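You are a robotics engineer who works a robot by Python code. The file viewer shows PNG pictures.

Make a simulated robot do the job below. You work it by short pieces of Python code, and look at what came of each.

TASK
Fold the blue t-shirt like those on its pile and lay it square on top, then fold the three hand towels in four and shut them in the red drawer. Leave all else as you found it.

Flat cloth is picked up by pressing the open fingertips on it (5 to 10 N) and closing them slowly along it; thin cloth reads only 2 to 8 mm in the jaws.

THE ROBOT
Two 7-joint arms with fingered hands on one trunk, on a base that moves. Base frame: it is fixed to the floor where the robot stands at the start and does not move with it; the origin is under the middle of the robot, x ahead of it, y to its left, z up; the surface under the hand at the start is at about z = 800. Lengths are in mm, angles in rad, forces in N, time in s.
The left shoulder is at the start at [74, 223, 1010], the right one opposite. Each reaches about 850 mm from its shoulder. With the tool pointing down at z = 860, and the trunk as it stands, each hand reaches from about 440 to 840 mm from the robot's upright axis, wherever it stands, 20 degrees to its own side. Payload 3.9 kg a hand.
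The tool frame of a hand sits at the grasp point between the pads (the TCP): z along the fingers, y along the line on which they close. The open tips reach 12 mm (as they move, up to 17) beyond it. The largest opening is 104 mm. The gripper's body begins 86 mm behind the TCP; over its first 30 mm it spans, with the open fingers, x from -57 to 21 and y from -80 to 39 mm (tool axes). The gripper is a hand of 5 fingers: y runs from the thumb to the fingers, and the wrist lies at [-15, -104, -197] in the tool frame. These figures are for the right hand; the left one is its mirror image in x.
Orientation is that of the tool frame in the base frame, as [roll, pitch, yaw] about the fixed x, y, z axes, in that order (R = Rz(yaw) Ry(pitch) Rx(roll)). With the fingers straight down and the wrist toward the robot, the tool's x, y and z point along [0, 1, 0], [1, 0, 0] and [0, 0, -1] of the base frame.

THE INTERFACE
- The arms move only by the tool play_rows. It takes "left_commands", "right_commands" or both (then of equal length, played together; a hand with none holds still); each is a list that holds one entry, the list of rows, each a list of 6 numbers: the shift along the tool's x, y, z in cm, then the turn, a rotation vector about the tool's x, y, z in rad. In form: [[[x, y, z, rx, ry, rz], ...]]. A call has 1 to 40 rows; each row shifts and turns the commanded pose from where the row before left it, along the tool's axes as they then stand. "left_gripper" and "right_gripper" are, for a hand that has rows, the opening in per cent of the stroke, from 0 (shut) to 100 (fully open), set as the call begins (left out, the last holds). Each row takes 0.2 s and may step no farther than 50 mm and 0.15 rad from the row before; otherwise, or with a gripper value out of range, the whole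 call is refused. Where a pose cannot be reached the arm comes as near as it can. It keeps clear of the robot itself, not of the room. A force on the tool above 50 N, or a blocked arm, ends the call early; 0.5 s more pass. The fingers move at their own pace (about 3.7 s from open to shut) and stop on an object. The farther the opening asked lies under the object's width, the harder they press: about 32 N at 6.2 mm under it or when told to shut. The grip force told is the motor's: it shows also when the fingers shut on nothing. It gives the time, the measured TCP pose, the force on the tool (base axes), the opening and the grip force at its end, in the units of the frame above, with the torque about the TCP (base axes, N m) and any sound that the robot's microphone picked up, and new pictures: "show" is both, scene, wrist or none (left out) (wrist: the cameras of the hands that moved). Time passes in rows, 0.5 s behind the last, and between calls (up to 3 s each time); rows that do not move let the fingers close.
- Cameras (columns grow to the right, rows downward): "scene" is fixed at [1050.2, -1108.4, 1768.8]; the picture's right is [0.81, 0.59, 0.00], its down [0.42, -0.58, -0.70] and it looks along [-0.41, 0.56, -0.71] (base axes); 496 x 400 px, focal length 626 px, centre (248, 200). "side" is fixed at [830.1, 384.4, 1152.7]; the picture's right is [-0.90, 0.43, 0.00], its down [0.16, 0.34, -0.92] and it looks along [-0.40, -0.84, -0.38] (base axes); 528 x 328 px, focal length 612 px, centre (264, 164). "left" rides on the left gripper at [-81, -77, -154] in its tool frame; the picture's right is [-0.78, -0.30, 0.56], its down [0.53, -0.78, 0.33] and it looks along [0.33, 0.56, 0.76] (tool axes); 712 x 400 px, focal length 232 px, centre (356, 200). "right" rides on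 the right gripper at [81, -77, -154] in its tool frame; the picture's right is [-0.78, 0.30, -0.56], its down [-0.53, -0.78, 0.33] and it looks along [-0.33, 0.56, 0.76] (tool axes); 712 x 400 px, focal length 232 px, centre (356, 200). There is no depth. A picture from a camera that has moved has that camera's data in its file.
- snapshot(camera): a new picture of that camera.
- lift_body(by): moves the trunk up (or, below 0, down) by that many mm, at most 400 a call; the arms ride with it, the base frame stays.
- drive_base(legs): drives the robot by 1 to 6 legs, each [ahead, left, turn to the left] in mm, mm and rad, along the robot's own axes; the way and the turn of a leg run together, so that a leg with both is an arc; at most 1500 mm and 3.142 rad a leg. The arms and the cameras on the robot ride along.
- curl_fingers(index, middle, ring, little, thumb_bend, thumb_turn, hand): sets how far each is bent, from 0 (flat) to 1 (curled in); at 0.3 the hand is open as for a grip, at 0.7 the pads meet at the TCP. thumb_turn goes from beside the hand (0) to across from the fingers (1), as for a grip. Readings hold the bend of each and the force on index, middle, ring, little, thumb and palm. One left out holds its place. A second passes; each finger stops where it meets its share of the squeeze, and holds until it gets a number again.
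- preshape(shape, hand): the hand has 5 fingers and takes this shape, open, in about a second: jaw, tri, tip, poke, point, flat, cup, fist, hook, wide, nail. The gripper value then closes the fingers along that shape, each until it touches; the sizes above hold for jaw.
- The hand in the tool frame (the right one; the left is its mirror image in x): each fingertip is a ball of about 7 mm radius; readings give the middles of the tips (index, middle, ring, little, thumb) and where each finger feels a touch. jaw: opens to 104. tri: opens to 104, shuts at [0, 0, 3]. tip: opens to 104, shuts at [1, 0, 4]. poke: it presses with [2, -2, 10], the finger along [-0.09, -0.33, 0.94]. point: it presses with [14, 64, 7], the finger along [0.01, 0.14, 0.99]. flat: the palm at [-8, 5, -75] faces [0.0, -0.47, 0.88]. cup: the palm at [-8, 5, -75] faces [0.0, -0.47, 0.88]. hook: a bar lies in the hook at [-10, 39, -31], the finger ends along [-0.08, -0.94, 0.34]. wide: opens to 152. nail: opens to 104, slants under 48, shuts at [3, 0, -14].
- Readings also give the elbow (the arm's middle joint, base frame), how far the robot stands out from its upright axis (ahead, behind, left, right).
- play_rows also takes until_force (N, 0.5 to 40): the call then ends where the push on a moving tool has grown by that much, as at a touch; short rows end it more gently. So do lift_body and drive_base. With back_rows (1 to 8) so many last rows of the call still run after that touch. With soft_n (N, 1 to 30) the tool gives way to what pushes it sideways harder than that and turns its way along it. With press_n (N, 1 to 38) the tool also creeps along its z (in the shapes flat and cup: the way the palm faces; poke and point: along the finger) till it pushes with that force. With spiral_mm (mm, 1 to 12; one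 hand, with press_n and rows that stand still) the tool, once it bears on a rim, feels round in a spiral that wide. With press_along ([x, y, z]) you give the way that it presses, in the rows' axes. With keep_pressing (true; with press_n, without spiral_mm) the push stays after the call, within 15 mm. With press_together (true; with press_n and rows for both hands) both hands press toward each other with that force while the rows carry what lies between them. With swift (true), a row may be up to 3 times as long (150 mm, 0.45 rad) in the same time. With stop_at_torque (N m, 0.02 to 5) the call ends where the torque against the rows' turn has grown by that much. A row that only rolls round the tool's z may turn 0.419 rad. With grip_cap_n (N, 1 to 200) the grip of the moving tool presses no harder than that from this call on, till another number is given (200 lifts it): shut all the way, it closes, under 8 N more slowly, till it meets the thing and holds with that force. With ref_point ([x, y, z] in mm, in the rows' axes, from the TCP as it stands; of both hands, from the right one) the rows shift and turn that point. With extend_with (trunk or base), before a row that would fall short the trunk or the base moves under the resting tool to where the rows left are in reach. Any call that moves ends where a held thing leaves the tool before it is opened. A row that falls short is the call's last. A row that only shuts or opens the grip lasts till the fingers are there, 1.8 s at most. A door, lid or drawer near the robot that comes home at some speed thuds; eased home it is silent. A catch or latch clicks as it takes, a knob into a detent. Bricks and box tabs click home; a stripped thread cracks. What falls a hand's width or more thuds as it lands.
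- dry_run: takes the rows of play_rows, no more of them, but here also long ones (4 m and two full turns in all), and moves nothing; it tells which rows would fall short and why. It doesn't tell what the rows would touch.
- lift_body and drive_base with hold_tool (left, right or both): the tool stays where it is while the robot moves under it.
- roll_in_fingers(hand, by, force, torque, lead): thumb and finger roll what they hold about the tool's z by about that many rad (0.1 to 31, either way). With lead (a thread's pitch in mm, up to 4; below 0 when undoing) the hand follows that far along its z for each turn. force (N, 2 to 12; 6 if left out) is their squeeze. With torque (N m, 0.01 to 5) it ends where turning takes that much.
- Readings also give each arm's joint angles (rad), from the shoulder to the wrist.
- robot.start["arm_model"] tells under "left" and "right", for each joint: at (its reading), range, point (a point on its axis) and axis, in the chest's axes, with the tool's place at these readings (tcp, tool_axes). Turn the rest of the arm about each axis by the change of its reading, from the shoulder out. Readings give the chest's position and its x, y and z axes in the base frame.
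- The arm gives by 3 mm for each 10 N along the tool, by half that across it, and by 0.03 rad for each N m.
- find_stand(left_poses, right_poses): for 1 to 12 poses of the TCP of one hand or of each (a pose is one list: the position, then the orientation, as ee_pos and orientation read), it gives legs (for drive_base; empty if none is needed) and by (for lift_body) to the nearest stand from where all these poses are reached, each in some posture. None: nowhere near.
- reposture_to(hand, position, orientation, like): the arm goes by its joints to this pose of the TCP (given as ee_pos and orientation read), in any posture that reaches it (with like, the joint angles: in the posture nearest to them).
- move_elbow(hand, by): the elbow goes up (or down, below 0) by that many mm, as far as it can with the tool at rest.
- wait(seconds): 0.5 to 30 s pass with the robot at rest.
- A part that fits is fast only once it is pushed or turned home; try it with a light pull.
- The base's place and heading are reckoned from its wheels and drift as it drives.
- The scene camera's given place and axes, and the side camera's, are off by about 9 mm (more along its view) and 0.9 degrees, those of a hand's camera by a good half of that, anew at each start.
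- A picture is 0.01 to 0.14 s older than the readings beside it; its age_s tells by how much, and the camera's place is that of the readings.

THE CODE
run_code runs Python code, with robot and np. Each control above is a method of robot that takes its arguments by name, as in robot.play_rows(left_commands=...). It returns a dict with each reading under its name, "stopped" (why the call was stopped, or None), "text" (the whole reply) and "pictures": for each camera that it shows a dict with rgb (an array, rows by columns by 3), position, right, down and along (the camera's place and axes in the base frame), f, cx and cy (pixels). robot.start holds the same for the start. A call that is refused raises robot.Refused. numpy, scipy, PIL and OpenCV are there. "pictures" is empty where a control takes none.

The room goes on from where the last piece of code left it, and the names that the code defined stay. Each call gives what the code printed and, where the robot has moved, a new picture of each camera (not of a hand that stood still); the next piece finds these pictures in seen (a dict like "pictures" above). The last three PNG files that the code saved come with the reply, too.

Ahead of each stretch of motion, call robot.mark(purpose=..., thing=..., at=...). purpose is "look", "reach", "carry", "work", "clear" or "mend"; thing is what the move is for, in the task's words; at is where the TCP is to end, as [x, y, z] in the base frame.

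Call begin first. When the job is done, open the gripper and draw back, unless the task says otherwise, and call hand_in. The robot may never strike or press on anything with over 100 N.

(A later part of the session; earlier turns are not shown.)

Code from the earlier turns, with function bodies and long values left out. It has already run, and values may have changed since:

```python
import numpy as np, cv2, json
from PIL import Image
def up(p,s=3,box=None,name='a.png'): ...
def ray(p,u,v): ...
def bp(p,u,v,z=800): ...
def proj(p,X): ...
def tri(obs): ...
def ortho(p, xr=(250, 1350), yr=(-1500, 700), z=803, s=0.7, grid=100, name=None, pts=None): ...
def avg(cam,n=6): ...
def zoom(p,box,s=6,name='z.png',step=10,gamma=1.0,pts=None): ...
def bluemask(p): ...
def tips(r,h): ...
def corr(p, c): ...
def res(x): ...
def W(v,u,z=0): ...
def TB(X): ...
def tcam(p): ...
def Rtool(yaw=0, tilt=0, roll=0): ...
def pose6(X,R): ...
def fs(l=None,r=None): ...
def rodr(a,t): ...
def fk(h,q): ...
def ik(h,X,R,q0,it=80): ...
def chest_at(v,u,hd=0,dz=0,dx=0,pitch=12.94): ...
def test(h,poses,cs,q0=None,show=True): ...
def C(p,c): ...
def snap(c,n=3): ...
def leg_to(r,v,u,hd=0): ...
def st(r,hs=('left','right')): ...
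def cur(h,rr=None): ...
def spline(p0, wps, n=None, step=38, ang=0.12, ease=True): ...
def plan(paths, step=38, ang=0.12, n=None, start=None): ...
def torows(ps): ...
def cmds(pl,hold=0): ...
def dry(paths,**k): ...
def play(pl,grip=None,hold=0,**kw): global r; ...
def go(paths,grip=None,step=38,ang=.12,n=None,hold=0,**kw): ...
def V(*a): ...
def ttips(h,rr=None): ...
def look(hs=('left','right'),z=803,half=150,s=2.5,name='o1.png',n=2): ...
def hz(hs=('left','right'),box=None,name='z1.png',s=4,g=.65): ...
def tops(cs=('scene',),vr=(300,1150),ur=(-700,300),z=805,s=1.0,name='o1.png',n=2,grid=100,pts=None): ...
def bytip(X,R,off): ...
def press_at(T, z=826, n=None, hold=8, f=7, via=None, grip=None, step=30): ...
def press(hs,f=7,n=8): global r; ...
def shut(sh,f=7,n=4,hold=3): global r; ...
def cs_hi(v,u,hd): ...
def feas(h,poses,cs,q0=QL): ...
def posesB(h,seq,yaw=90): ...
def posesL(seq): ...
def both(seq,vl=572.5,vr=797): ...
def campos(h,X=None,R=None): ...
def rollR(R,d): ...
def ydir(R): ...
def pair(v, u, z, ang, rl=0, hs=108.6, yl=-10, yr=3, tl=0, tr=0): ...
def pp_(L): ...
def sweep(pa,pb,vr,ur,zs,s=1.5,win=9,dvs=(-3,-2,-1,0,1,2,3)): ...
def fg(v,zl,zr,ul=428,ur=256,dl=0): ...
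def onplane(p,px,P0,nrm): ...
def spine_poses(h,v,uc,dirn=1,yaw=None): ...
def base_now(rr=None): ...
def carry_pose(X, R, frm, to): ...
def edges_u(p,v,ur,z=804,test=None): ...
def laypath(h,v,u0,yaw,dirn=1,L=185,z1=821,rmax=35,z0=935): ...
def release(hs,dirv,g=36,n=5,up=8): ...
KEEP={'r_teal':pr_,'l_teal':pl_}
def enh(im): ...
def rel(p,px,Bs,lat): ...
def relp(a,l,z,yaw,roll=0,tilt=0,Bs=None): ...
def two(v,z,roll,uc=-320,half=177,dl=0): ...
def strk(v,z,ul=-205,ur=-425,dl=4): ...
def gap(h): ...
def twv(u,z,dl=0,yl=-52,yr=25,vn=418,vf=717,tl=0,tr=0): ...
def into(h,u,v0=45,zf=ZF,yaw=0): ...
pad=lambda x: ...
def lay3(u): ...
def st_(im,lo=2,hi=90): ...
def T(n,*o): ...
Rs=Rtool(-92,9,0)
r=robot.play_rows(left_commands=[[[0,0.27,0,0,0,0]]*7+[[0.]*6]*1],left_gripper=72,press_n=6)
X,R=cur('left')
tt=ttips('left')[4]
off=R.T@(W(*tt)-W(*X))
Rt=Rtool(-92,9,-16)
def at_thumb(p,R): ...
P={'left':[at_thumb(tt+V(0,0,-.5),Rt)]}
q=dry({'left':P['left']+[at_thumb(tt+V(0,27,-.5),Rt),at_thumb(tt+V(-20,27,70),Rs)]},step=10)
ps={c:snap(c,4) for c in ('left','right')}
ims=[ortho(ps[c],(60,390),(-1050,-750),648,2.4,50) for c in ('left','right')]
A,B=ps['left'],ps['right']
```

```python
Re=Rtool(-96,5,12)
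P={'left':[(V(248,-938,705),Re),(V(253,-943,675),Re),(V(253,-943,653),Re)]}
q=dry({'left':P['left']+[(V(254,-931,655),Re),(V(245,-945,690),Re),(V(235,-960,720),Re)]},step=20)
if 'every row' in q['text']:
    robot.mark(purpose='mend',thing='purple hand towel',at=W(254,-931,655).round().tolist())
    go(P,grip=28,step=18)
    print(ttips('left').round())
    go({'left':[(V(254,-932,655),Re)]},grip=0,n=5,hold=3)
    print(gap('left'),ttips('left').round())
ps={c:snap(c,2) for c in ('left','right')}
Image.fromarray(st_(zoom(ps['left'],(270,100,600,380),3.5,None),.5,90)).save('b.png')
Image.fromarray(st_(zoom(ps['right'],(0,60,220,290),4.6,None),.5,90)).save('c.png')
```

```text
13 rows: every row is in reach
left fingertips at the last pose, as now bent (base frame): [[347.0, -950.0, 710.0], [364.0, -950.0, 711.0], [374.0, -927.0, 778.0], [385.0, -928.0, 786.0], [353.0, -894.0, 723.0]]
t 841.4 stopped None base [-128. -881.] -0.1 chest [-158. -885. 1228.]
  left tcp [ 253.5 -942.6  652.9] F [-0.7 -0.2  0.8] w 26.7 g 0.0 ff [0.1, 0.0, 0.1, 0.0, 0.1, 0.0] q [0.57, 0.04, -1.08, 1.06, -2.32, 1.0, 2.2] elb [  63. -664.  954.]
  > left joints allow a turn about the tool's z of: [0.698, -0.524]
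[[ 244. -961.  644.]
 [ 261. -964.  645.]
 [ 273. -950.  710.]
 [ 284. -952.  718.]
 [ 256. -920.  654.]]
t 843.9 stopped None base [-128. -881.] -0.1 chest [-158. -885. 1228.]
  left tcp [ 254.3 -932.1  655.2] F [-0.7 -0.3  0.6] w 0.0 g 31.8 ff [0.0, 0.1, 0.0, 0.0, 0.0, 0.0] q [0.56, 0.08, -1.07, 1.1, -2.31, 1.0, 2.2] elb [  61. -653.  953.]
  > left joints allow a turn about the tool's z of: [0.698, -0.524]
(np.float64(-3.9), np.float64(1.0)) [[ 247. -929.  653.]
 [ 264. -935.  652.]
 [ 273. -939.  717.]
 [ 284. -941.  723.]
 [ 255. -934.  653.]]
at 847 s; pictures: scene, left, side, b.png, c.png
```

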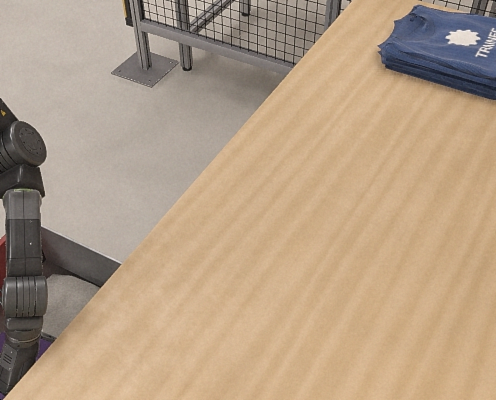

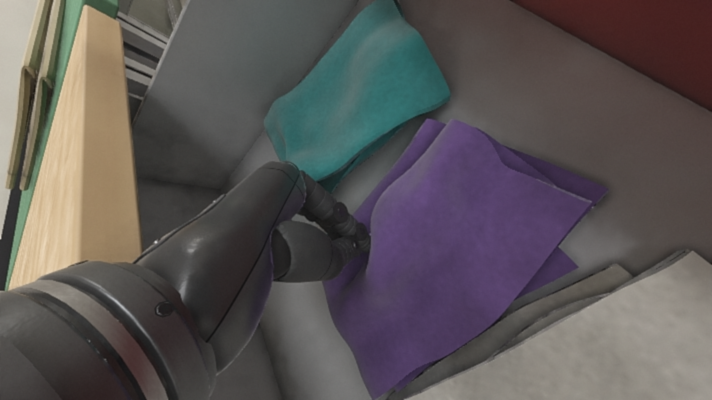

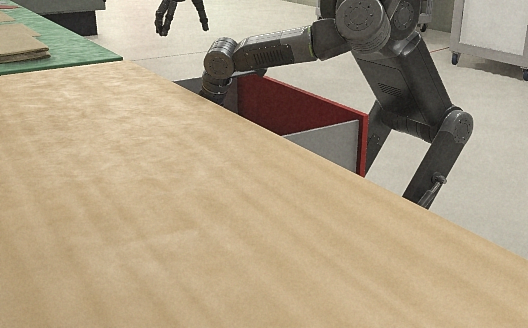

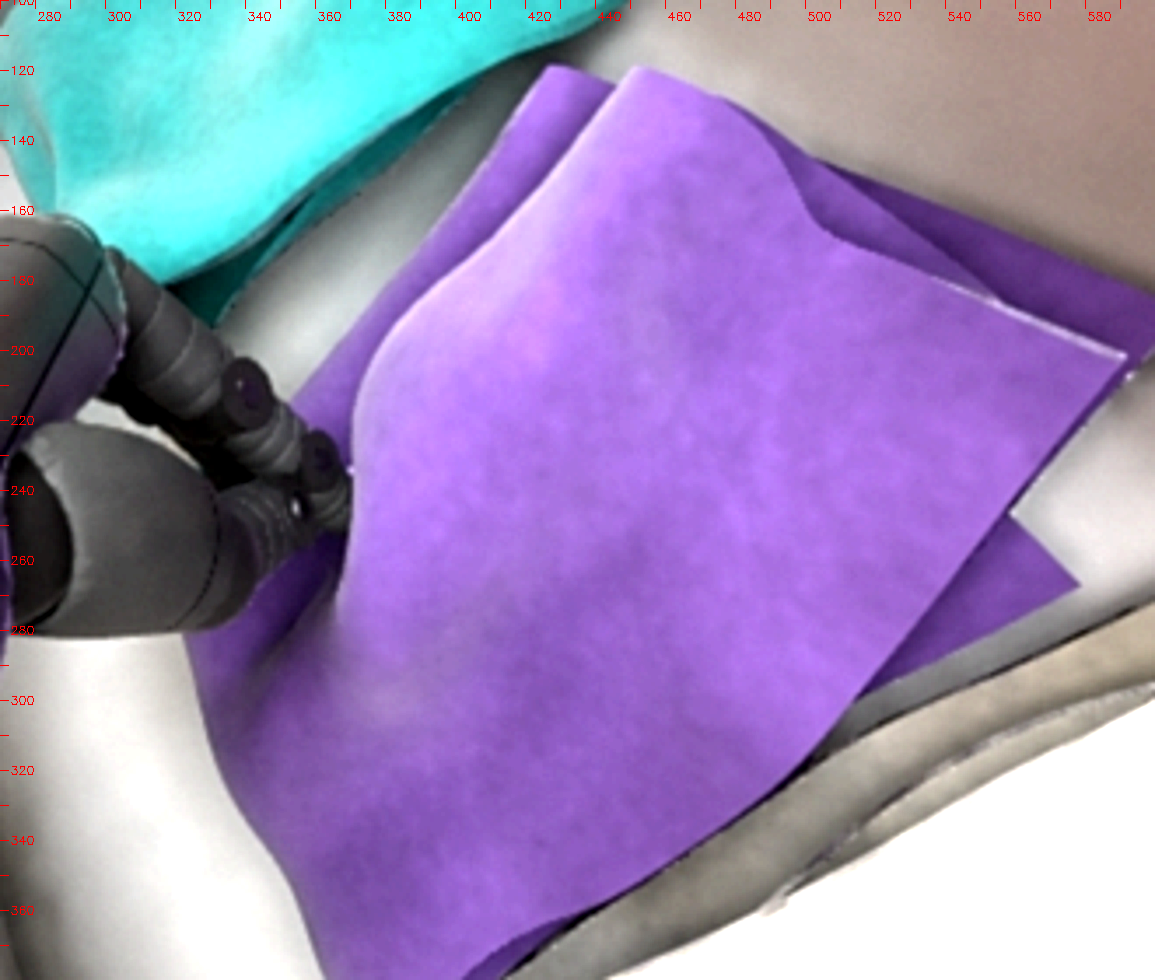

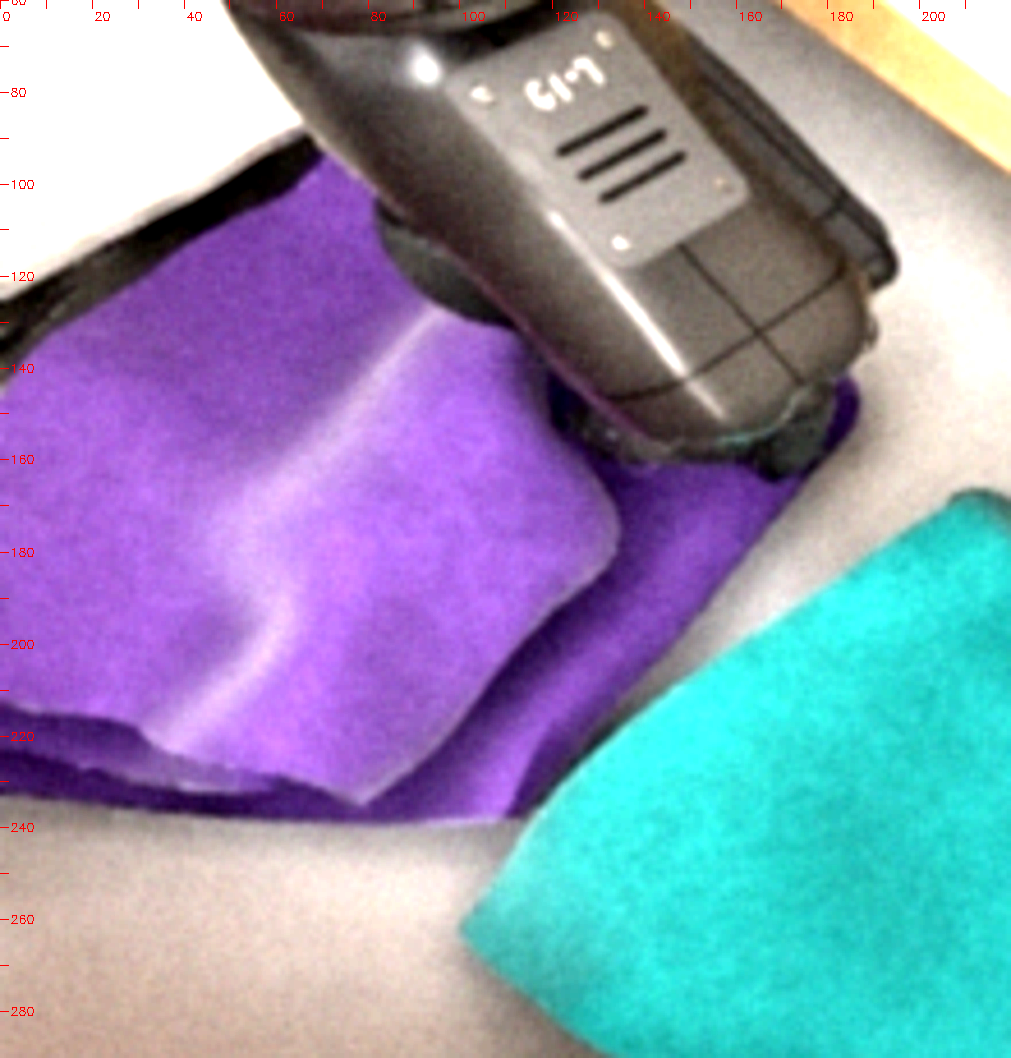

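```python
Rb=Rtool(-90,0,0)
robot.mark(purpose='mend',thing='purple hand towel',at=W(160,-919,654).round().tolist())
P={'left':[(V(250,-936,690),Re),(V(200,-939,715),Rtool(-92,2,5)),(V(160,-939,705),Rb)]}
q=dry({'left':P['left']+[(V(160,-939,653),Rb),(V(160,-919,654),Rb),(V(190,-908,738),Rtool(-90,0,-8))]},step=20)
if 'every row' in q['text']:
    go(P,grip=47,step=18)
    r=robot.preshape(shape='tip',hand='left');st(r,['left'])
    print(ttips('left').round())
ps={c:snap(c,3) for c in ('left','right')}
ims=[ortho(ps[c],(60,390),(-1050,-750),650,2.4,50,pts=list(ttips('left')[[0,4]])) for c in ('left','right')]
Image.fromarray((255*(np.hstack(ims)/255.)**.6).astype('uint8')).save('a.png')
Image.fromarray(st_(zoom(ps['left'],(290,170,500,400),4.6,None),.5,90)).save('b.png')
```

```text
17 rows: every row is in reach
left fingertips at the last pose, as now bent (base frame): [[293.0, -875.0, 736.0], [312.0, -879.0, 735.0], [324.0, -861.0, 803.0], [336.0, -858.0, 808.0], [303.0, -880.0, 738.0]]
t 850.8 stopped None base [-128. -881.] -0.1 chest [-159. -884. 1228.]
  left tcp [ 158.7 -939.7  704.8] F [-0.2 -0.3  0.5] w 47.6 g 0.1 ff [0.0, 0.0, 0.0, 0.1, 0.0, 0.0] q [0.34, 0.26, -1.02, 1.59, -2.32, 1.03, 2.42] elb [  -4. -590.  928.]
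  > left joints allow a turn about the tool's z of: [5.061, -0.524]
t 852.1 stopped None base [-128. -881.] -0.1 chest [-159. -884. 1228.]
  left tcp [ 159.1 -939.5  704.6] F [-0.1 -0.4  0.5] w 94.3 g 0.0 ff [0.1, 0.0, 0.1, 0.0, 0.1, 0.1] q [0.34, 0.26, -1.02, 1.59, -2.31, 1.03, 2.42] elb [  -4. -590.  928.]
[[ 159. -997.  703.]
 [ 168. -937.  748.]
 [ 184. -933.  760.]
 [ 195. -931.  767.]
 [ 159. -880.  704.]]
at 856 s; pictures: scene, left, side, a.png, b.png
```

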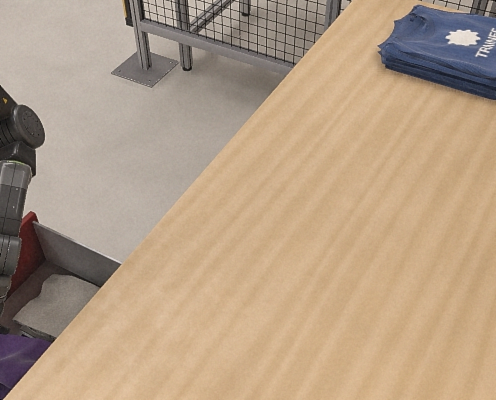

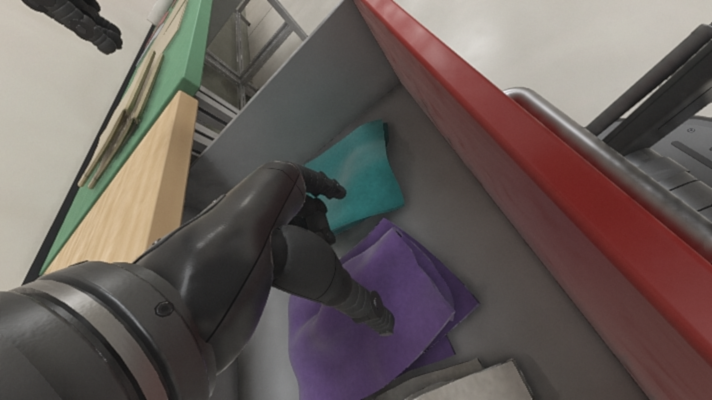

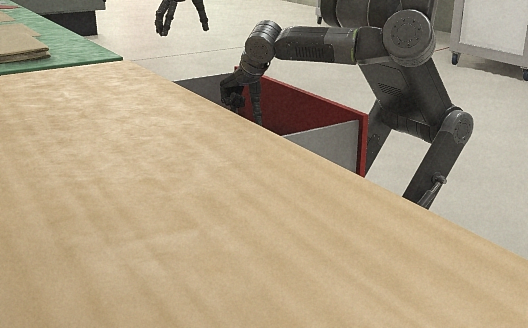

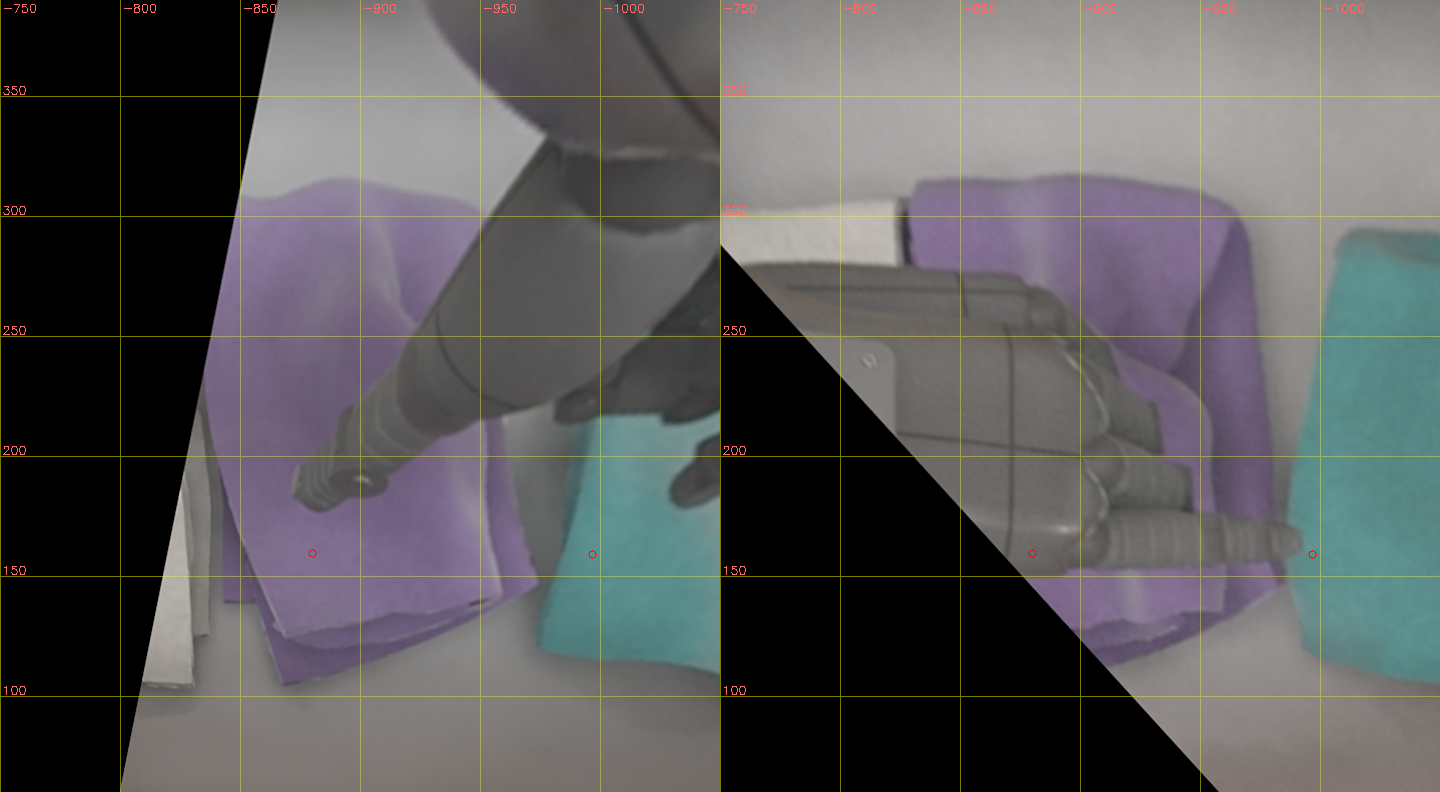

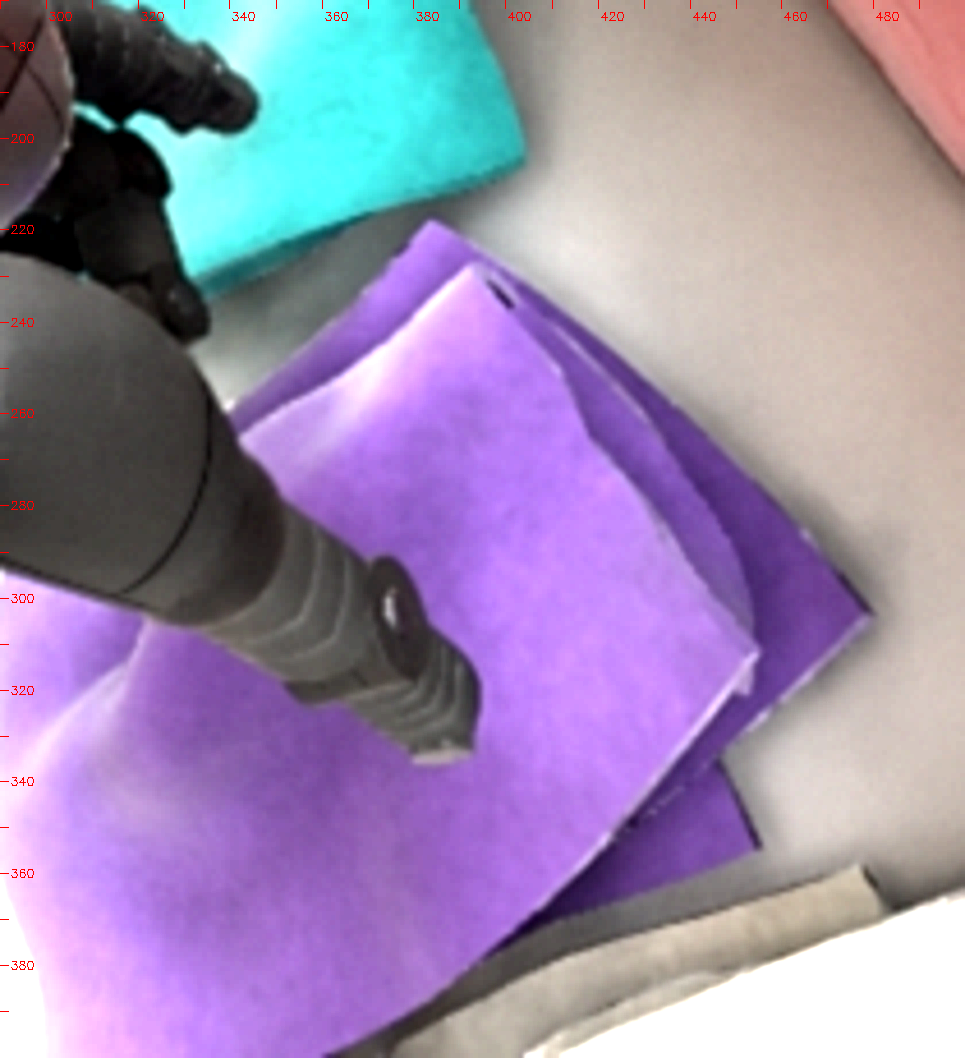

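```python
pa=snap('left',12);pb=snap('right',10)
Image.fromarray(st_(zoom(pa,(370,205,470,335),9,None),.5,93)).save('b.png')
Image.fromarray(st_(zoom(pb,(0,195,120,255),11,None,gamma=.7),.5,75)).save('a.png')
print(np.round(pa['position']))
A0=KEEP['lay6']['left']
T('top right corner',(pa,393,227),(pb,76,234))
for n,px in [('topL',(454.5,312)),('secL',(453,321)),('thirdL',(480,303)),('botL',(455,354)),('lowR',(384,218)),('k1',(411,250)),('k2',(418,265))]:
    print(n,[bp(pa,*px,z).round().tolist() for z in (630,645,660)])
```

```text
[  75. -859.  864.]
top right corner [ 137. -957.  655.] [array([ 1.8, -1.7]), array([ 1.2, -2.2])]
topL [[130.0, -870.0, 630.0], [126.0, -869.0, 645.0], [123.0, -868.0, 660.0]]
secL [[134.0, -864.0, 630.0], [131.0, -864.0, 645.0], [127.0, -863.0, 660.0]]
thirdL [[107.0, -869.0, 630.0], [105.0, -868.0, 645.0], [103.0, -867.0, 660.0]]
botL [[145.0, -842.0, 630.0], [141.0, -843.0, 645.0], [136.0, -844.0, 660.0]]
lowR [[153.0, -985.0, 630.0], [148.0, -977.0, 645.0], [143.0, -968.0, 660.0]]
k1 [[140.0, -936.0, 630.0], [136.0, -931.0, 645.0], [132.0, -926.0, 660.0]]
k2 [[141.0, -919.0, 630.0], [137.0, -915.0, 645.0], [132.0, -911.0, 660.0]]
at 872 s; pictures: b.png, a.png
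```

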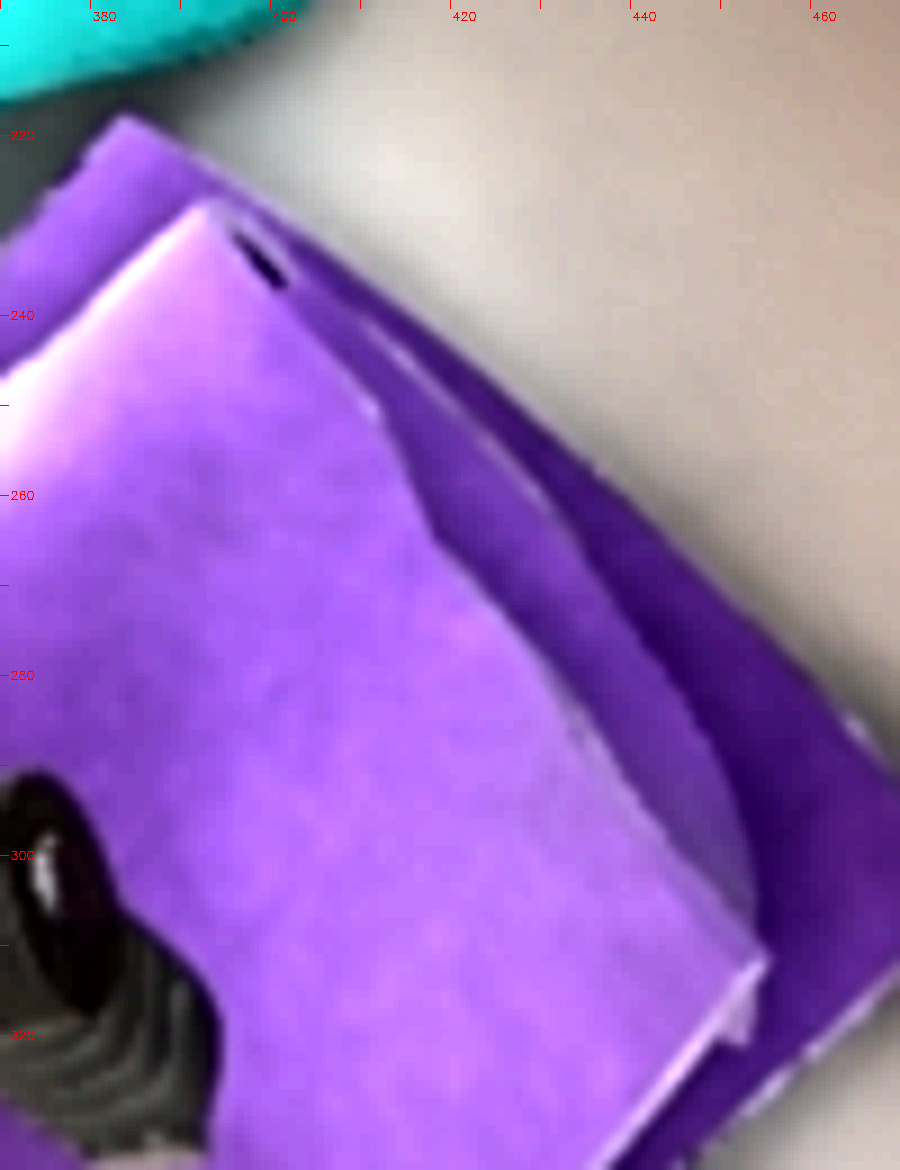

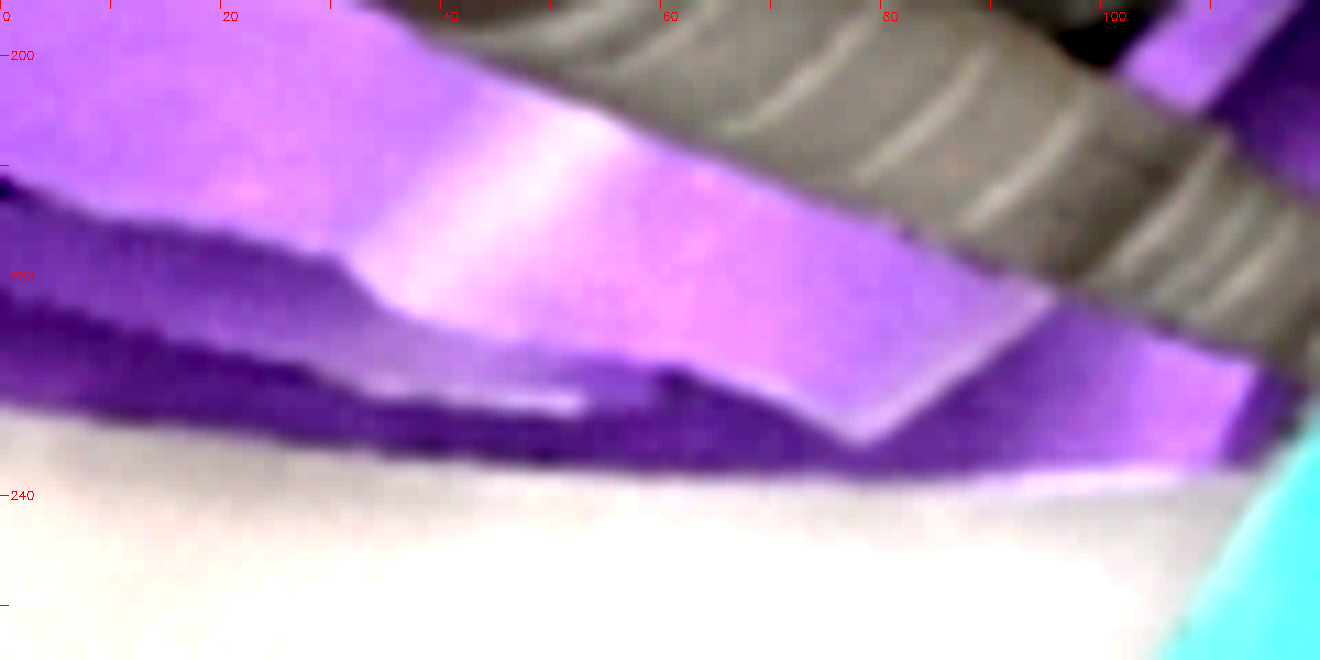

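```python
Rb=Rtool(-90,0,-2)
robot.mark(purpose='mend',thing='purple hand towel',at=W(175,-912,705).round().tolist())
go({'left':[(V(163,-938,690),Rb)]},grip=46,n=10)
go({'left':[(V(163,-938,654),Rb)]},n=4)
print(ttips('left').round())
go({'left':[(V(163,-920,654),Rb)]},grip=0,n=7,hold=3)
print(gap('left'),ttips('left').round())
g=gap('left')[0]
if g>6:
    go({'left':[(V(165,-917,680),Rb),(V(175,-912,705),Rb)]},step=12)
    print(gap('left'))
ps={c:snap(c,3) for c in ('left','right')}
ims=[ortho(ps[c],(60,390),(-1050,-750),640,2.4,50) for c in ('left','right')]
Image.fromarray((255*(np.hstack(ims)/255.)**.6).astype('uint8')).save('a.png')
Image.fromarray(st_(zoom(ps['left'],(250,160,500,400),4.4,None),.5,90)).save('b.png')
Image.fromarray(st_(zoom(ps['right'],(0,60,220,290),4.6,None),.5,90)).save('c.png')
```

```text
t 875.2 stopped None base [-128. -881.] -0.1 chest [-159. -884. 1228.]
  left tcp [ 163.3 -937.8  690.1] F [-0.3  0.1  0.1] w 47.8 g 0.0 ff [0.1, 0.1, 0.0, 0.0, 0.0, 0.0] q [0.33, 0.27, -1.0, 1.52, -2.26, 0.96, 2.34] elb [  -7. -590.  927.]
  > left joints allow a turn about the tool's z of: [4.887, -0.524]
t 876.8 stopped None base [-128. -881.] -0.1 chest [-159. -884. 1227.]
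  left tcp [ 163.1 -938.4  653.4] F [-0.1  0.2  1. ] w 48.1 g 0.1 ff [0.0, 0.0, 0.1, 0.0, 0.0, 0.1] q [0.33, 0.24, -1.03, 1.39, -2.2, 0.87, 2.23] elb [  -7. -599.  925.]
  > left joints allow a turn about the tool's z of: [1.745, -0.524]
[[ 163. -970.  651.]
 [ 172. -932.  700.]
 [ 188. -930.  708.]
 [ 199. -928.  715.]
 [ 163. -907.  649.]]
t 879.7 stopped None base [-128. -881.] -0.1 chest [-159. -884. 1227.]
  left tcp [ 162.7 -919.5  654.8] F [-0.   0.7  1.3] w 0.7 g 32.3 ff [0.1, 0.0, 0.0, 0.0, 0.0, 0.1] q [0.32, 0.28, -1.01, 1.43, -2.2, 0.88, 2.24] elb [ -11. -584.  927.]
  > left joints allow a turn about the tool's z of: [4.887, -0.524]
(np.float64(19.5), np.float64(5.0)) [[ 162. -930.  651.]
 [ 172. -913.  705.]
 [ 188. -910.  713.]
 [ 199. -909.  720.]
 [ 162. -910.  650.]]
t 881.8 stopped None base [-128. -881.] -0.1 chest [-159. -884. 1227.]
  left tcp [ 175.6 -912.2  704.8] F [-0.2 -0.1  0.2] w 0.0 g 32.0 ff [0.0, 0.1, 0.1, 0.1, 0.0, 0.0] q [0.35, 0.34, -0.98, 1.58, -2.19, 0.99, 2.32] elb [  -1. -567.  935.]
  > left joints allow a turn about the tool's z of: [4.887, -0.698]
(np.float64(18.7), np.float64(7.3))
at 886 s; pictures: scene, left, side, a.png, b.png, c.png
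```

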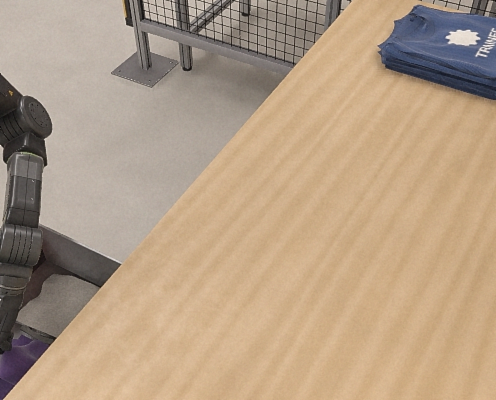

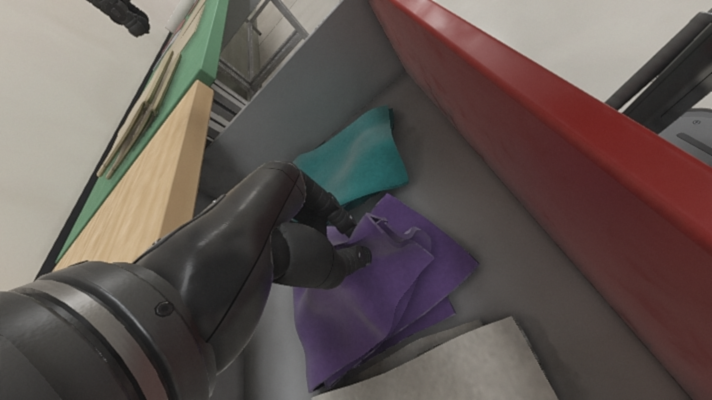

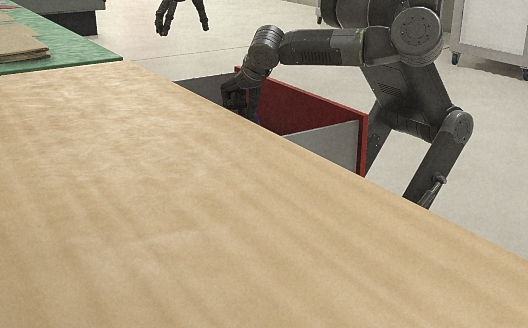

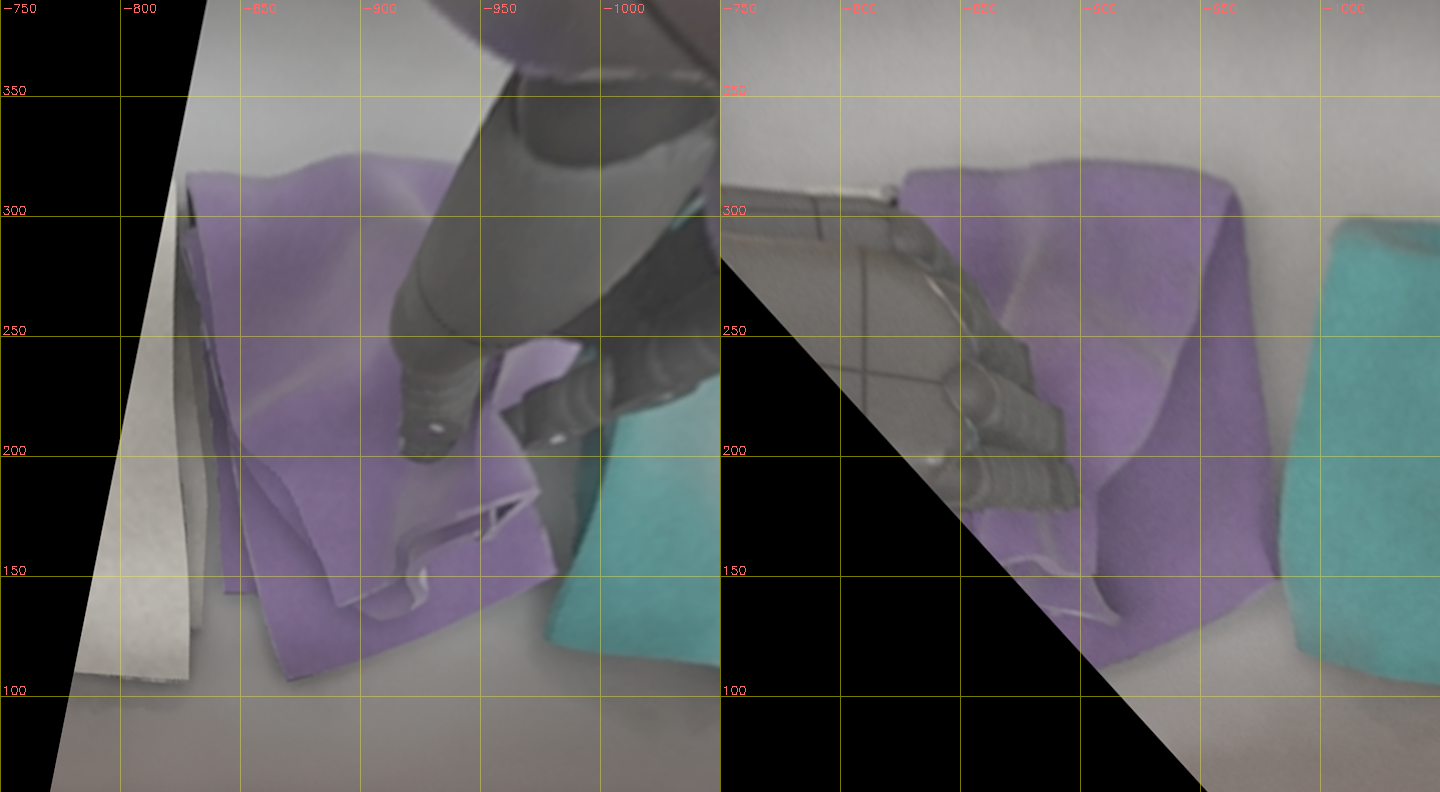

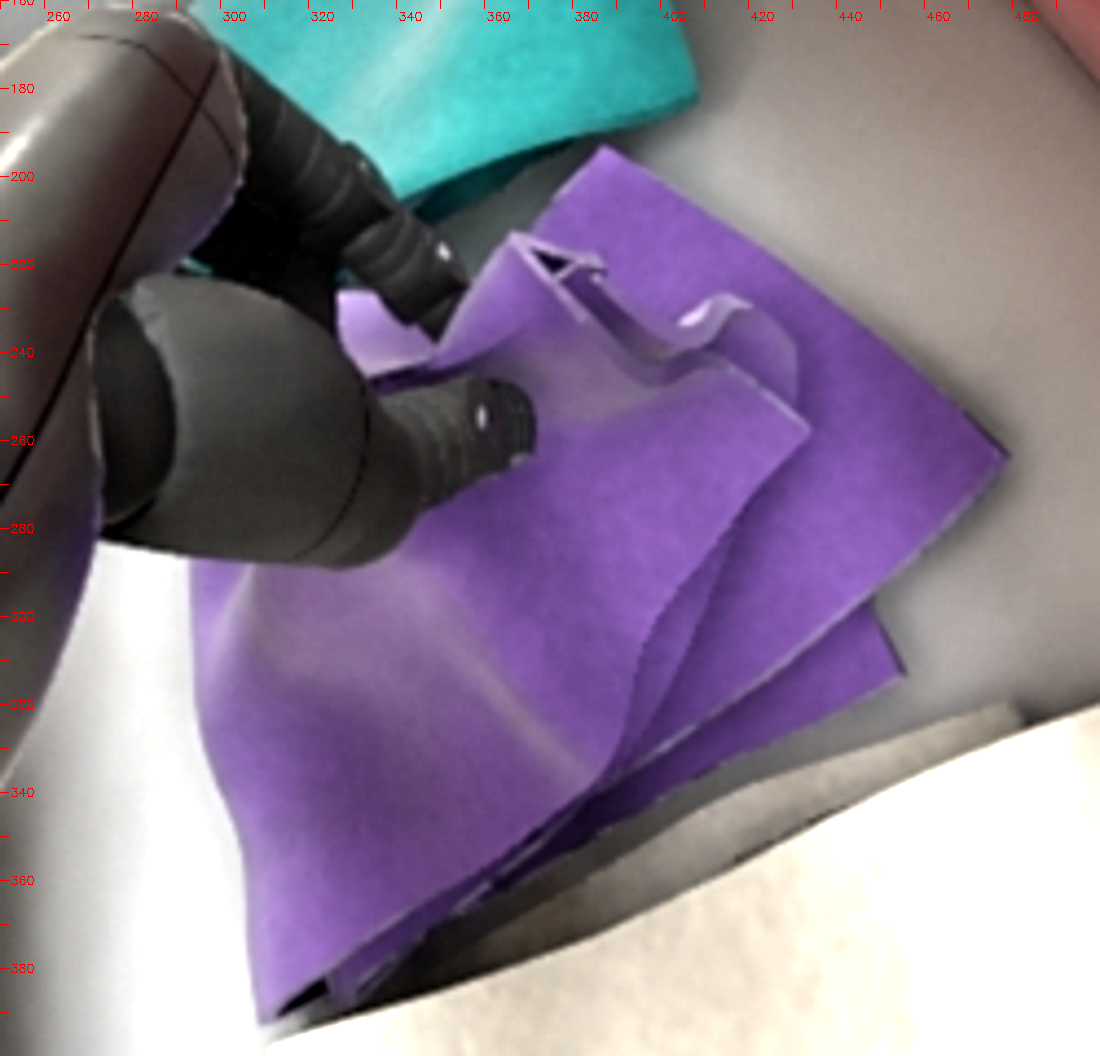

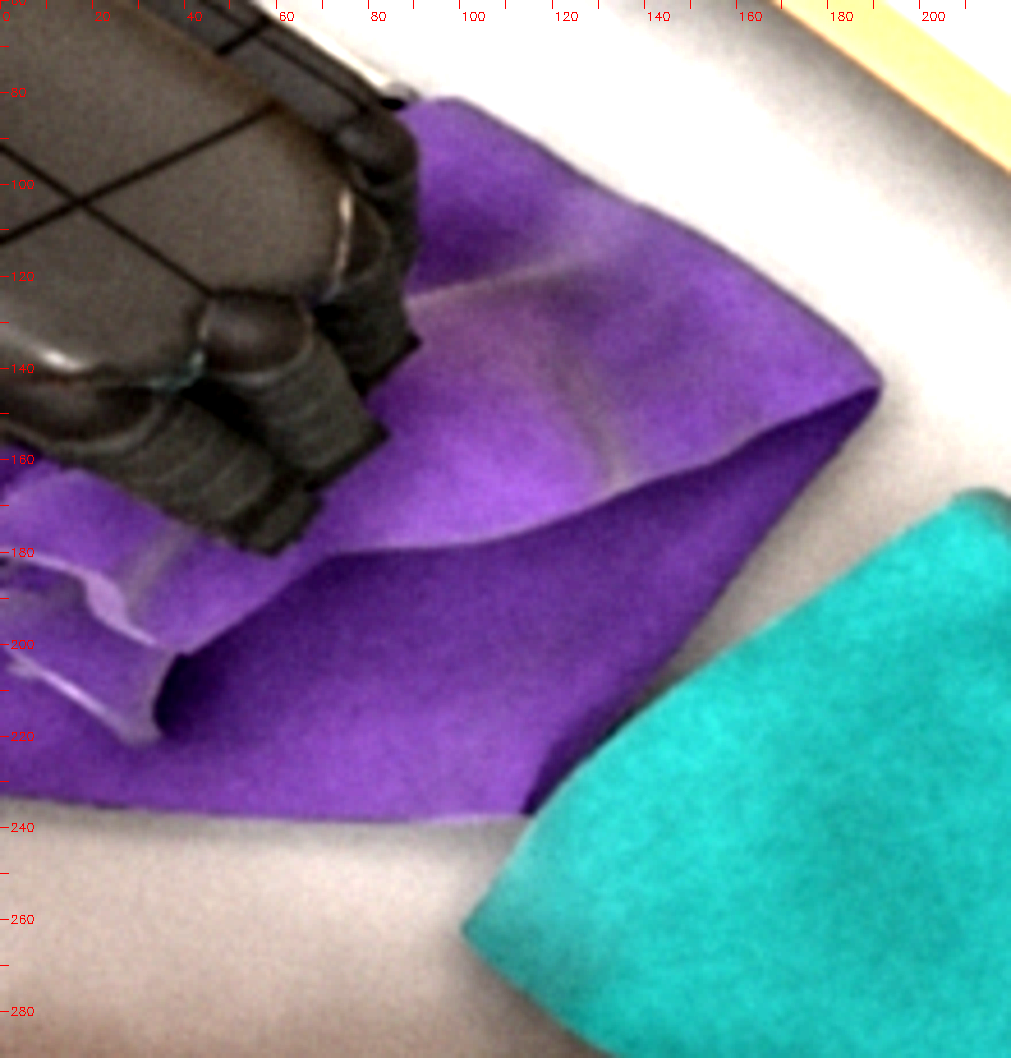

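```python
pa=snap('left',8);pb=snap('right',8)
Image.fromarray(st_(zoom(pa,(335,195,455,330),8,None),.5,96)).save('b.png')
Image.fromarray(st_(zoom(pb,(0,160,90,245),11,None,gamma=.8),.5,96)).save('a.png')
print(ttips('left').round()[[0,4]])
for n,px in [('loop',(366,213)),('loop2',(387,222)),('top bend',(398,247)),('top bend2',(412,241)),('topL',(434,258)),('sec low',(401,238)),('sec bend',(415,227)),('sec2',(431,242))]:
    print(n,[(z,bp(pa,*px,z).round()[:2].tolist(),proj(pb,bp(pa,*px,z))[0].round(0).tolist()) for z in (640,660,680,700,720)])
```

```text
[[ 174. -921.  700.]
 [ 175. -903.  700.]]
loop [(640, [186.0, -975.0], [133.0, 210.0]), (660, [177.0, -962.0], [112.0, 205.0]), (680, [169.0, -948.0], [87.0, 198.0]), (700, [160.0, -934.0], [56.0, 190.0]), (720, [152.0, -921.0], [18.0, 181.0])]
loop2 [(640, [166.0, -949.0], [96.0, 212.0]), (660, [159.0, -938.0], [74.0, 206.0]), (680, [152.0, -927.0], [48.0, 199.0]), (700, [146.0, -916.0], [16.0, 191.0]), (720, [139.0, -904.0], [-23.0, 181.0])]
top bend [(640, [166.0, -917.0], [66.0, 198.0]), (660, [159.0, -909.0], [43.0, 192.0]), (680, [152.0, -901.0], [16.0, 185.0]), (700, [145.0, -892.0], [-17.0, 177.0]), (720, [139.0, -884.0], [-57.0, 166.0])]
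top bend2 [(640, [149.0, -916.0], [49.0, 208.0]), (660, [144.0, -908.0], [26.0, 202.0]), (680, [139.0, -899.0], [-2.0, 194.0]), (700, [134.0, -891.0], [-35.0, 185.0]), (720, [128.0, -883.0], [-76.0, 175.0])]
topL [(640, [138.0, -891.0], [10.0, 204.0]), (660, [133.0, -885.0], [-14.0, 198.0]), (680, [129.0, -879.0], [-43.0, 190.0]), (700, [125.0, -873.0], [-77.0, 181.0]), (720, [121.0, -867.0], [-119.0, 169.0])]
sec low [(640, [159.0, -924.0], [67.0, 205.0]), (660, [153.0, -915.0], [44.0, 200.0]), (680, [146.0, -907.0], [17.0, 192.0]), (700, [140.0, -898.0], [-16.0, 184.0]), (720, [134.0, -889.0], [-56.0, 173.0])]
sec bend [(640, [140.0, -927.0], [53.0, 220.0]), (660, [136.0, -918.0], [30.0, 213.0]), (680, [131.0, -909.0], [2.0, 206.0]), (700, [127.0, -900.0], [-32.0, 197.0]), (720, [123.0, -890.0], [-73.0, 186.0])]
sec2 [(640, [133.0, -905.0], [22.0, 215.0]), (660, [129.0, -898.0], [-2.0, 208.0]), (680, [125.0, -891.0], [-30.0, 200.0]), (700, [122.0, -884.0], [-65.0, 191.0]), (720, [118.0, -876.0], [-107.0, 180.0])]
at 898 s; pictures: b.png, a.png
```

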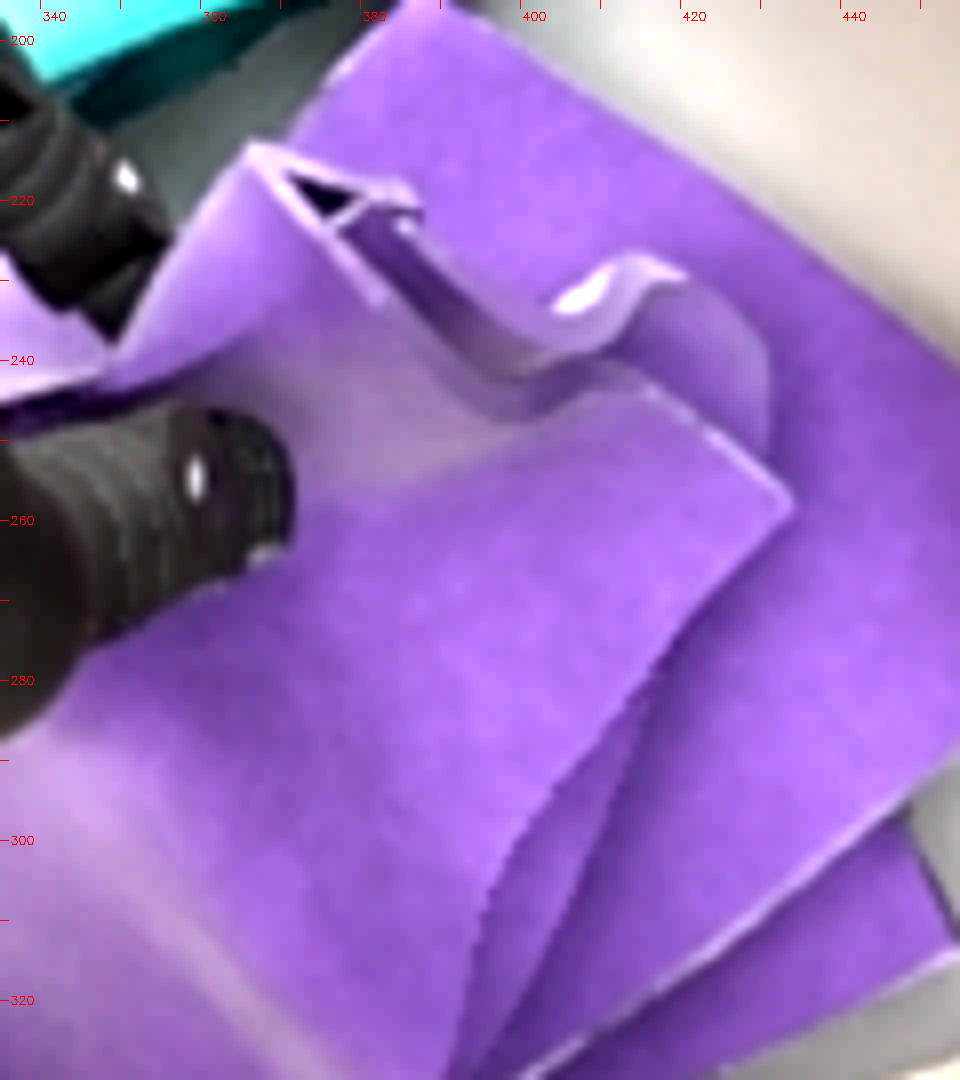

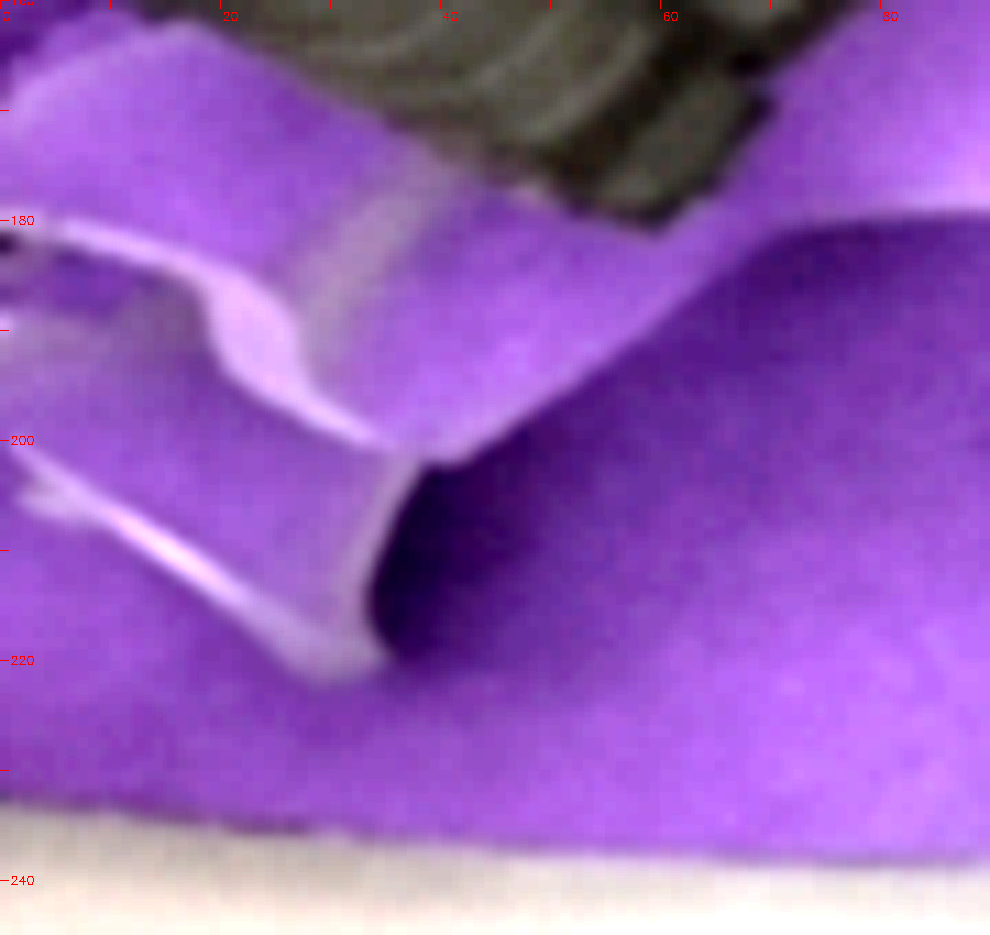

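```python
ok=None
for ro,yw in [(28,-90),(28,-100),(20,-90),(20,-100),(14,-90)]:
    Ra=Rtool(yw,0,ro)
    P={'left':[(V(195,-900,735),Rtool((yw-90)/2,0,ro/2)),(V(203,-882,742),Ra)]}
    print(ro,yw);q=dry({'left':P['left']+[(V(190,-882,722),Ra),(V(178,-915,700),Rtool(-90,0,0)),(V(170,-938,682),Rtool(-90,0,-22))]},step=14)
    if 'every row' in q['text']: ok=(ro,yw);break
if ok:
    robot.mark(purpose='mend',thing='purple hand towel',at=W(203,-882,742).round().tolist())
    go(P,step=14);print(gap('left'))
pa=snap('left',4);pb=snap('right',4)
ims=[ortho(p,(60,390),(-1050,-750),640,2.4,50) for p in (pa,pb)]
Image.fromarray((255*(np.hstack(ims)/255.)**.6).astype('uint8')).save('a.png')
Image.fromarray(st_(zoom(pa,(250,150,500,380),4.4,None),.5,90)).save('b.png')
Image.fromarray(st_(zoom(pb,(0,60,220,290),4.6,None),.5,90)).save('c.png')
```

```text
28 -90
16 rows: every row is in reach
left fingertips at the last pose, as now bent (base frame): [[286.0, -921.0, 681.0], [292.0, -885.0, 735.0], [307.0, -878.0, 741.0], [319.0, -874.0, 745.0], [285.0, -903.0, 675.0]]
t 902.2 stopped None base [-128. -881.] -0.1 chest [-158. -885. 1227.]
  left tcp [ 202.8 -882.2  741.9] F [-1.8  0.4  0.2] w 0.0 g 31.9 ff [0.0, 0.0, 0.1, 0.0, 0.0, 0.1] q [0.59, 0.18, -1.12, 1.54, -2.47, 1.51, 2.66] elb [  67. -619.  960.]
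  > left joints allow a turn about the tool's z of: [1.396, -0.349]
(np.float64(19.6), np.float64(7.9))
at 908 s; pictures: scene, left, side, a.png, b.png, c.png
```

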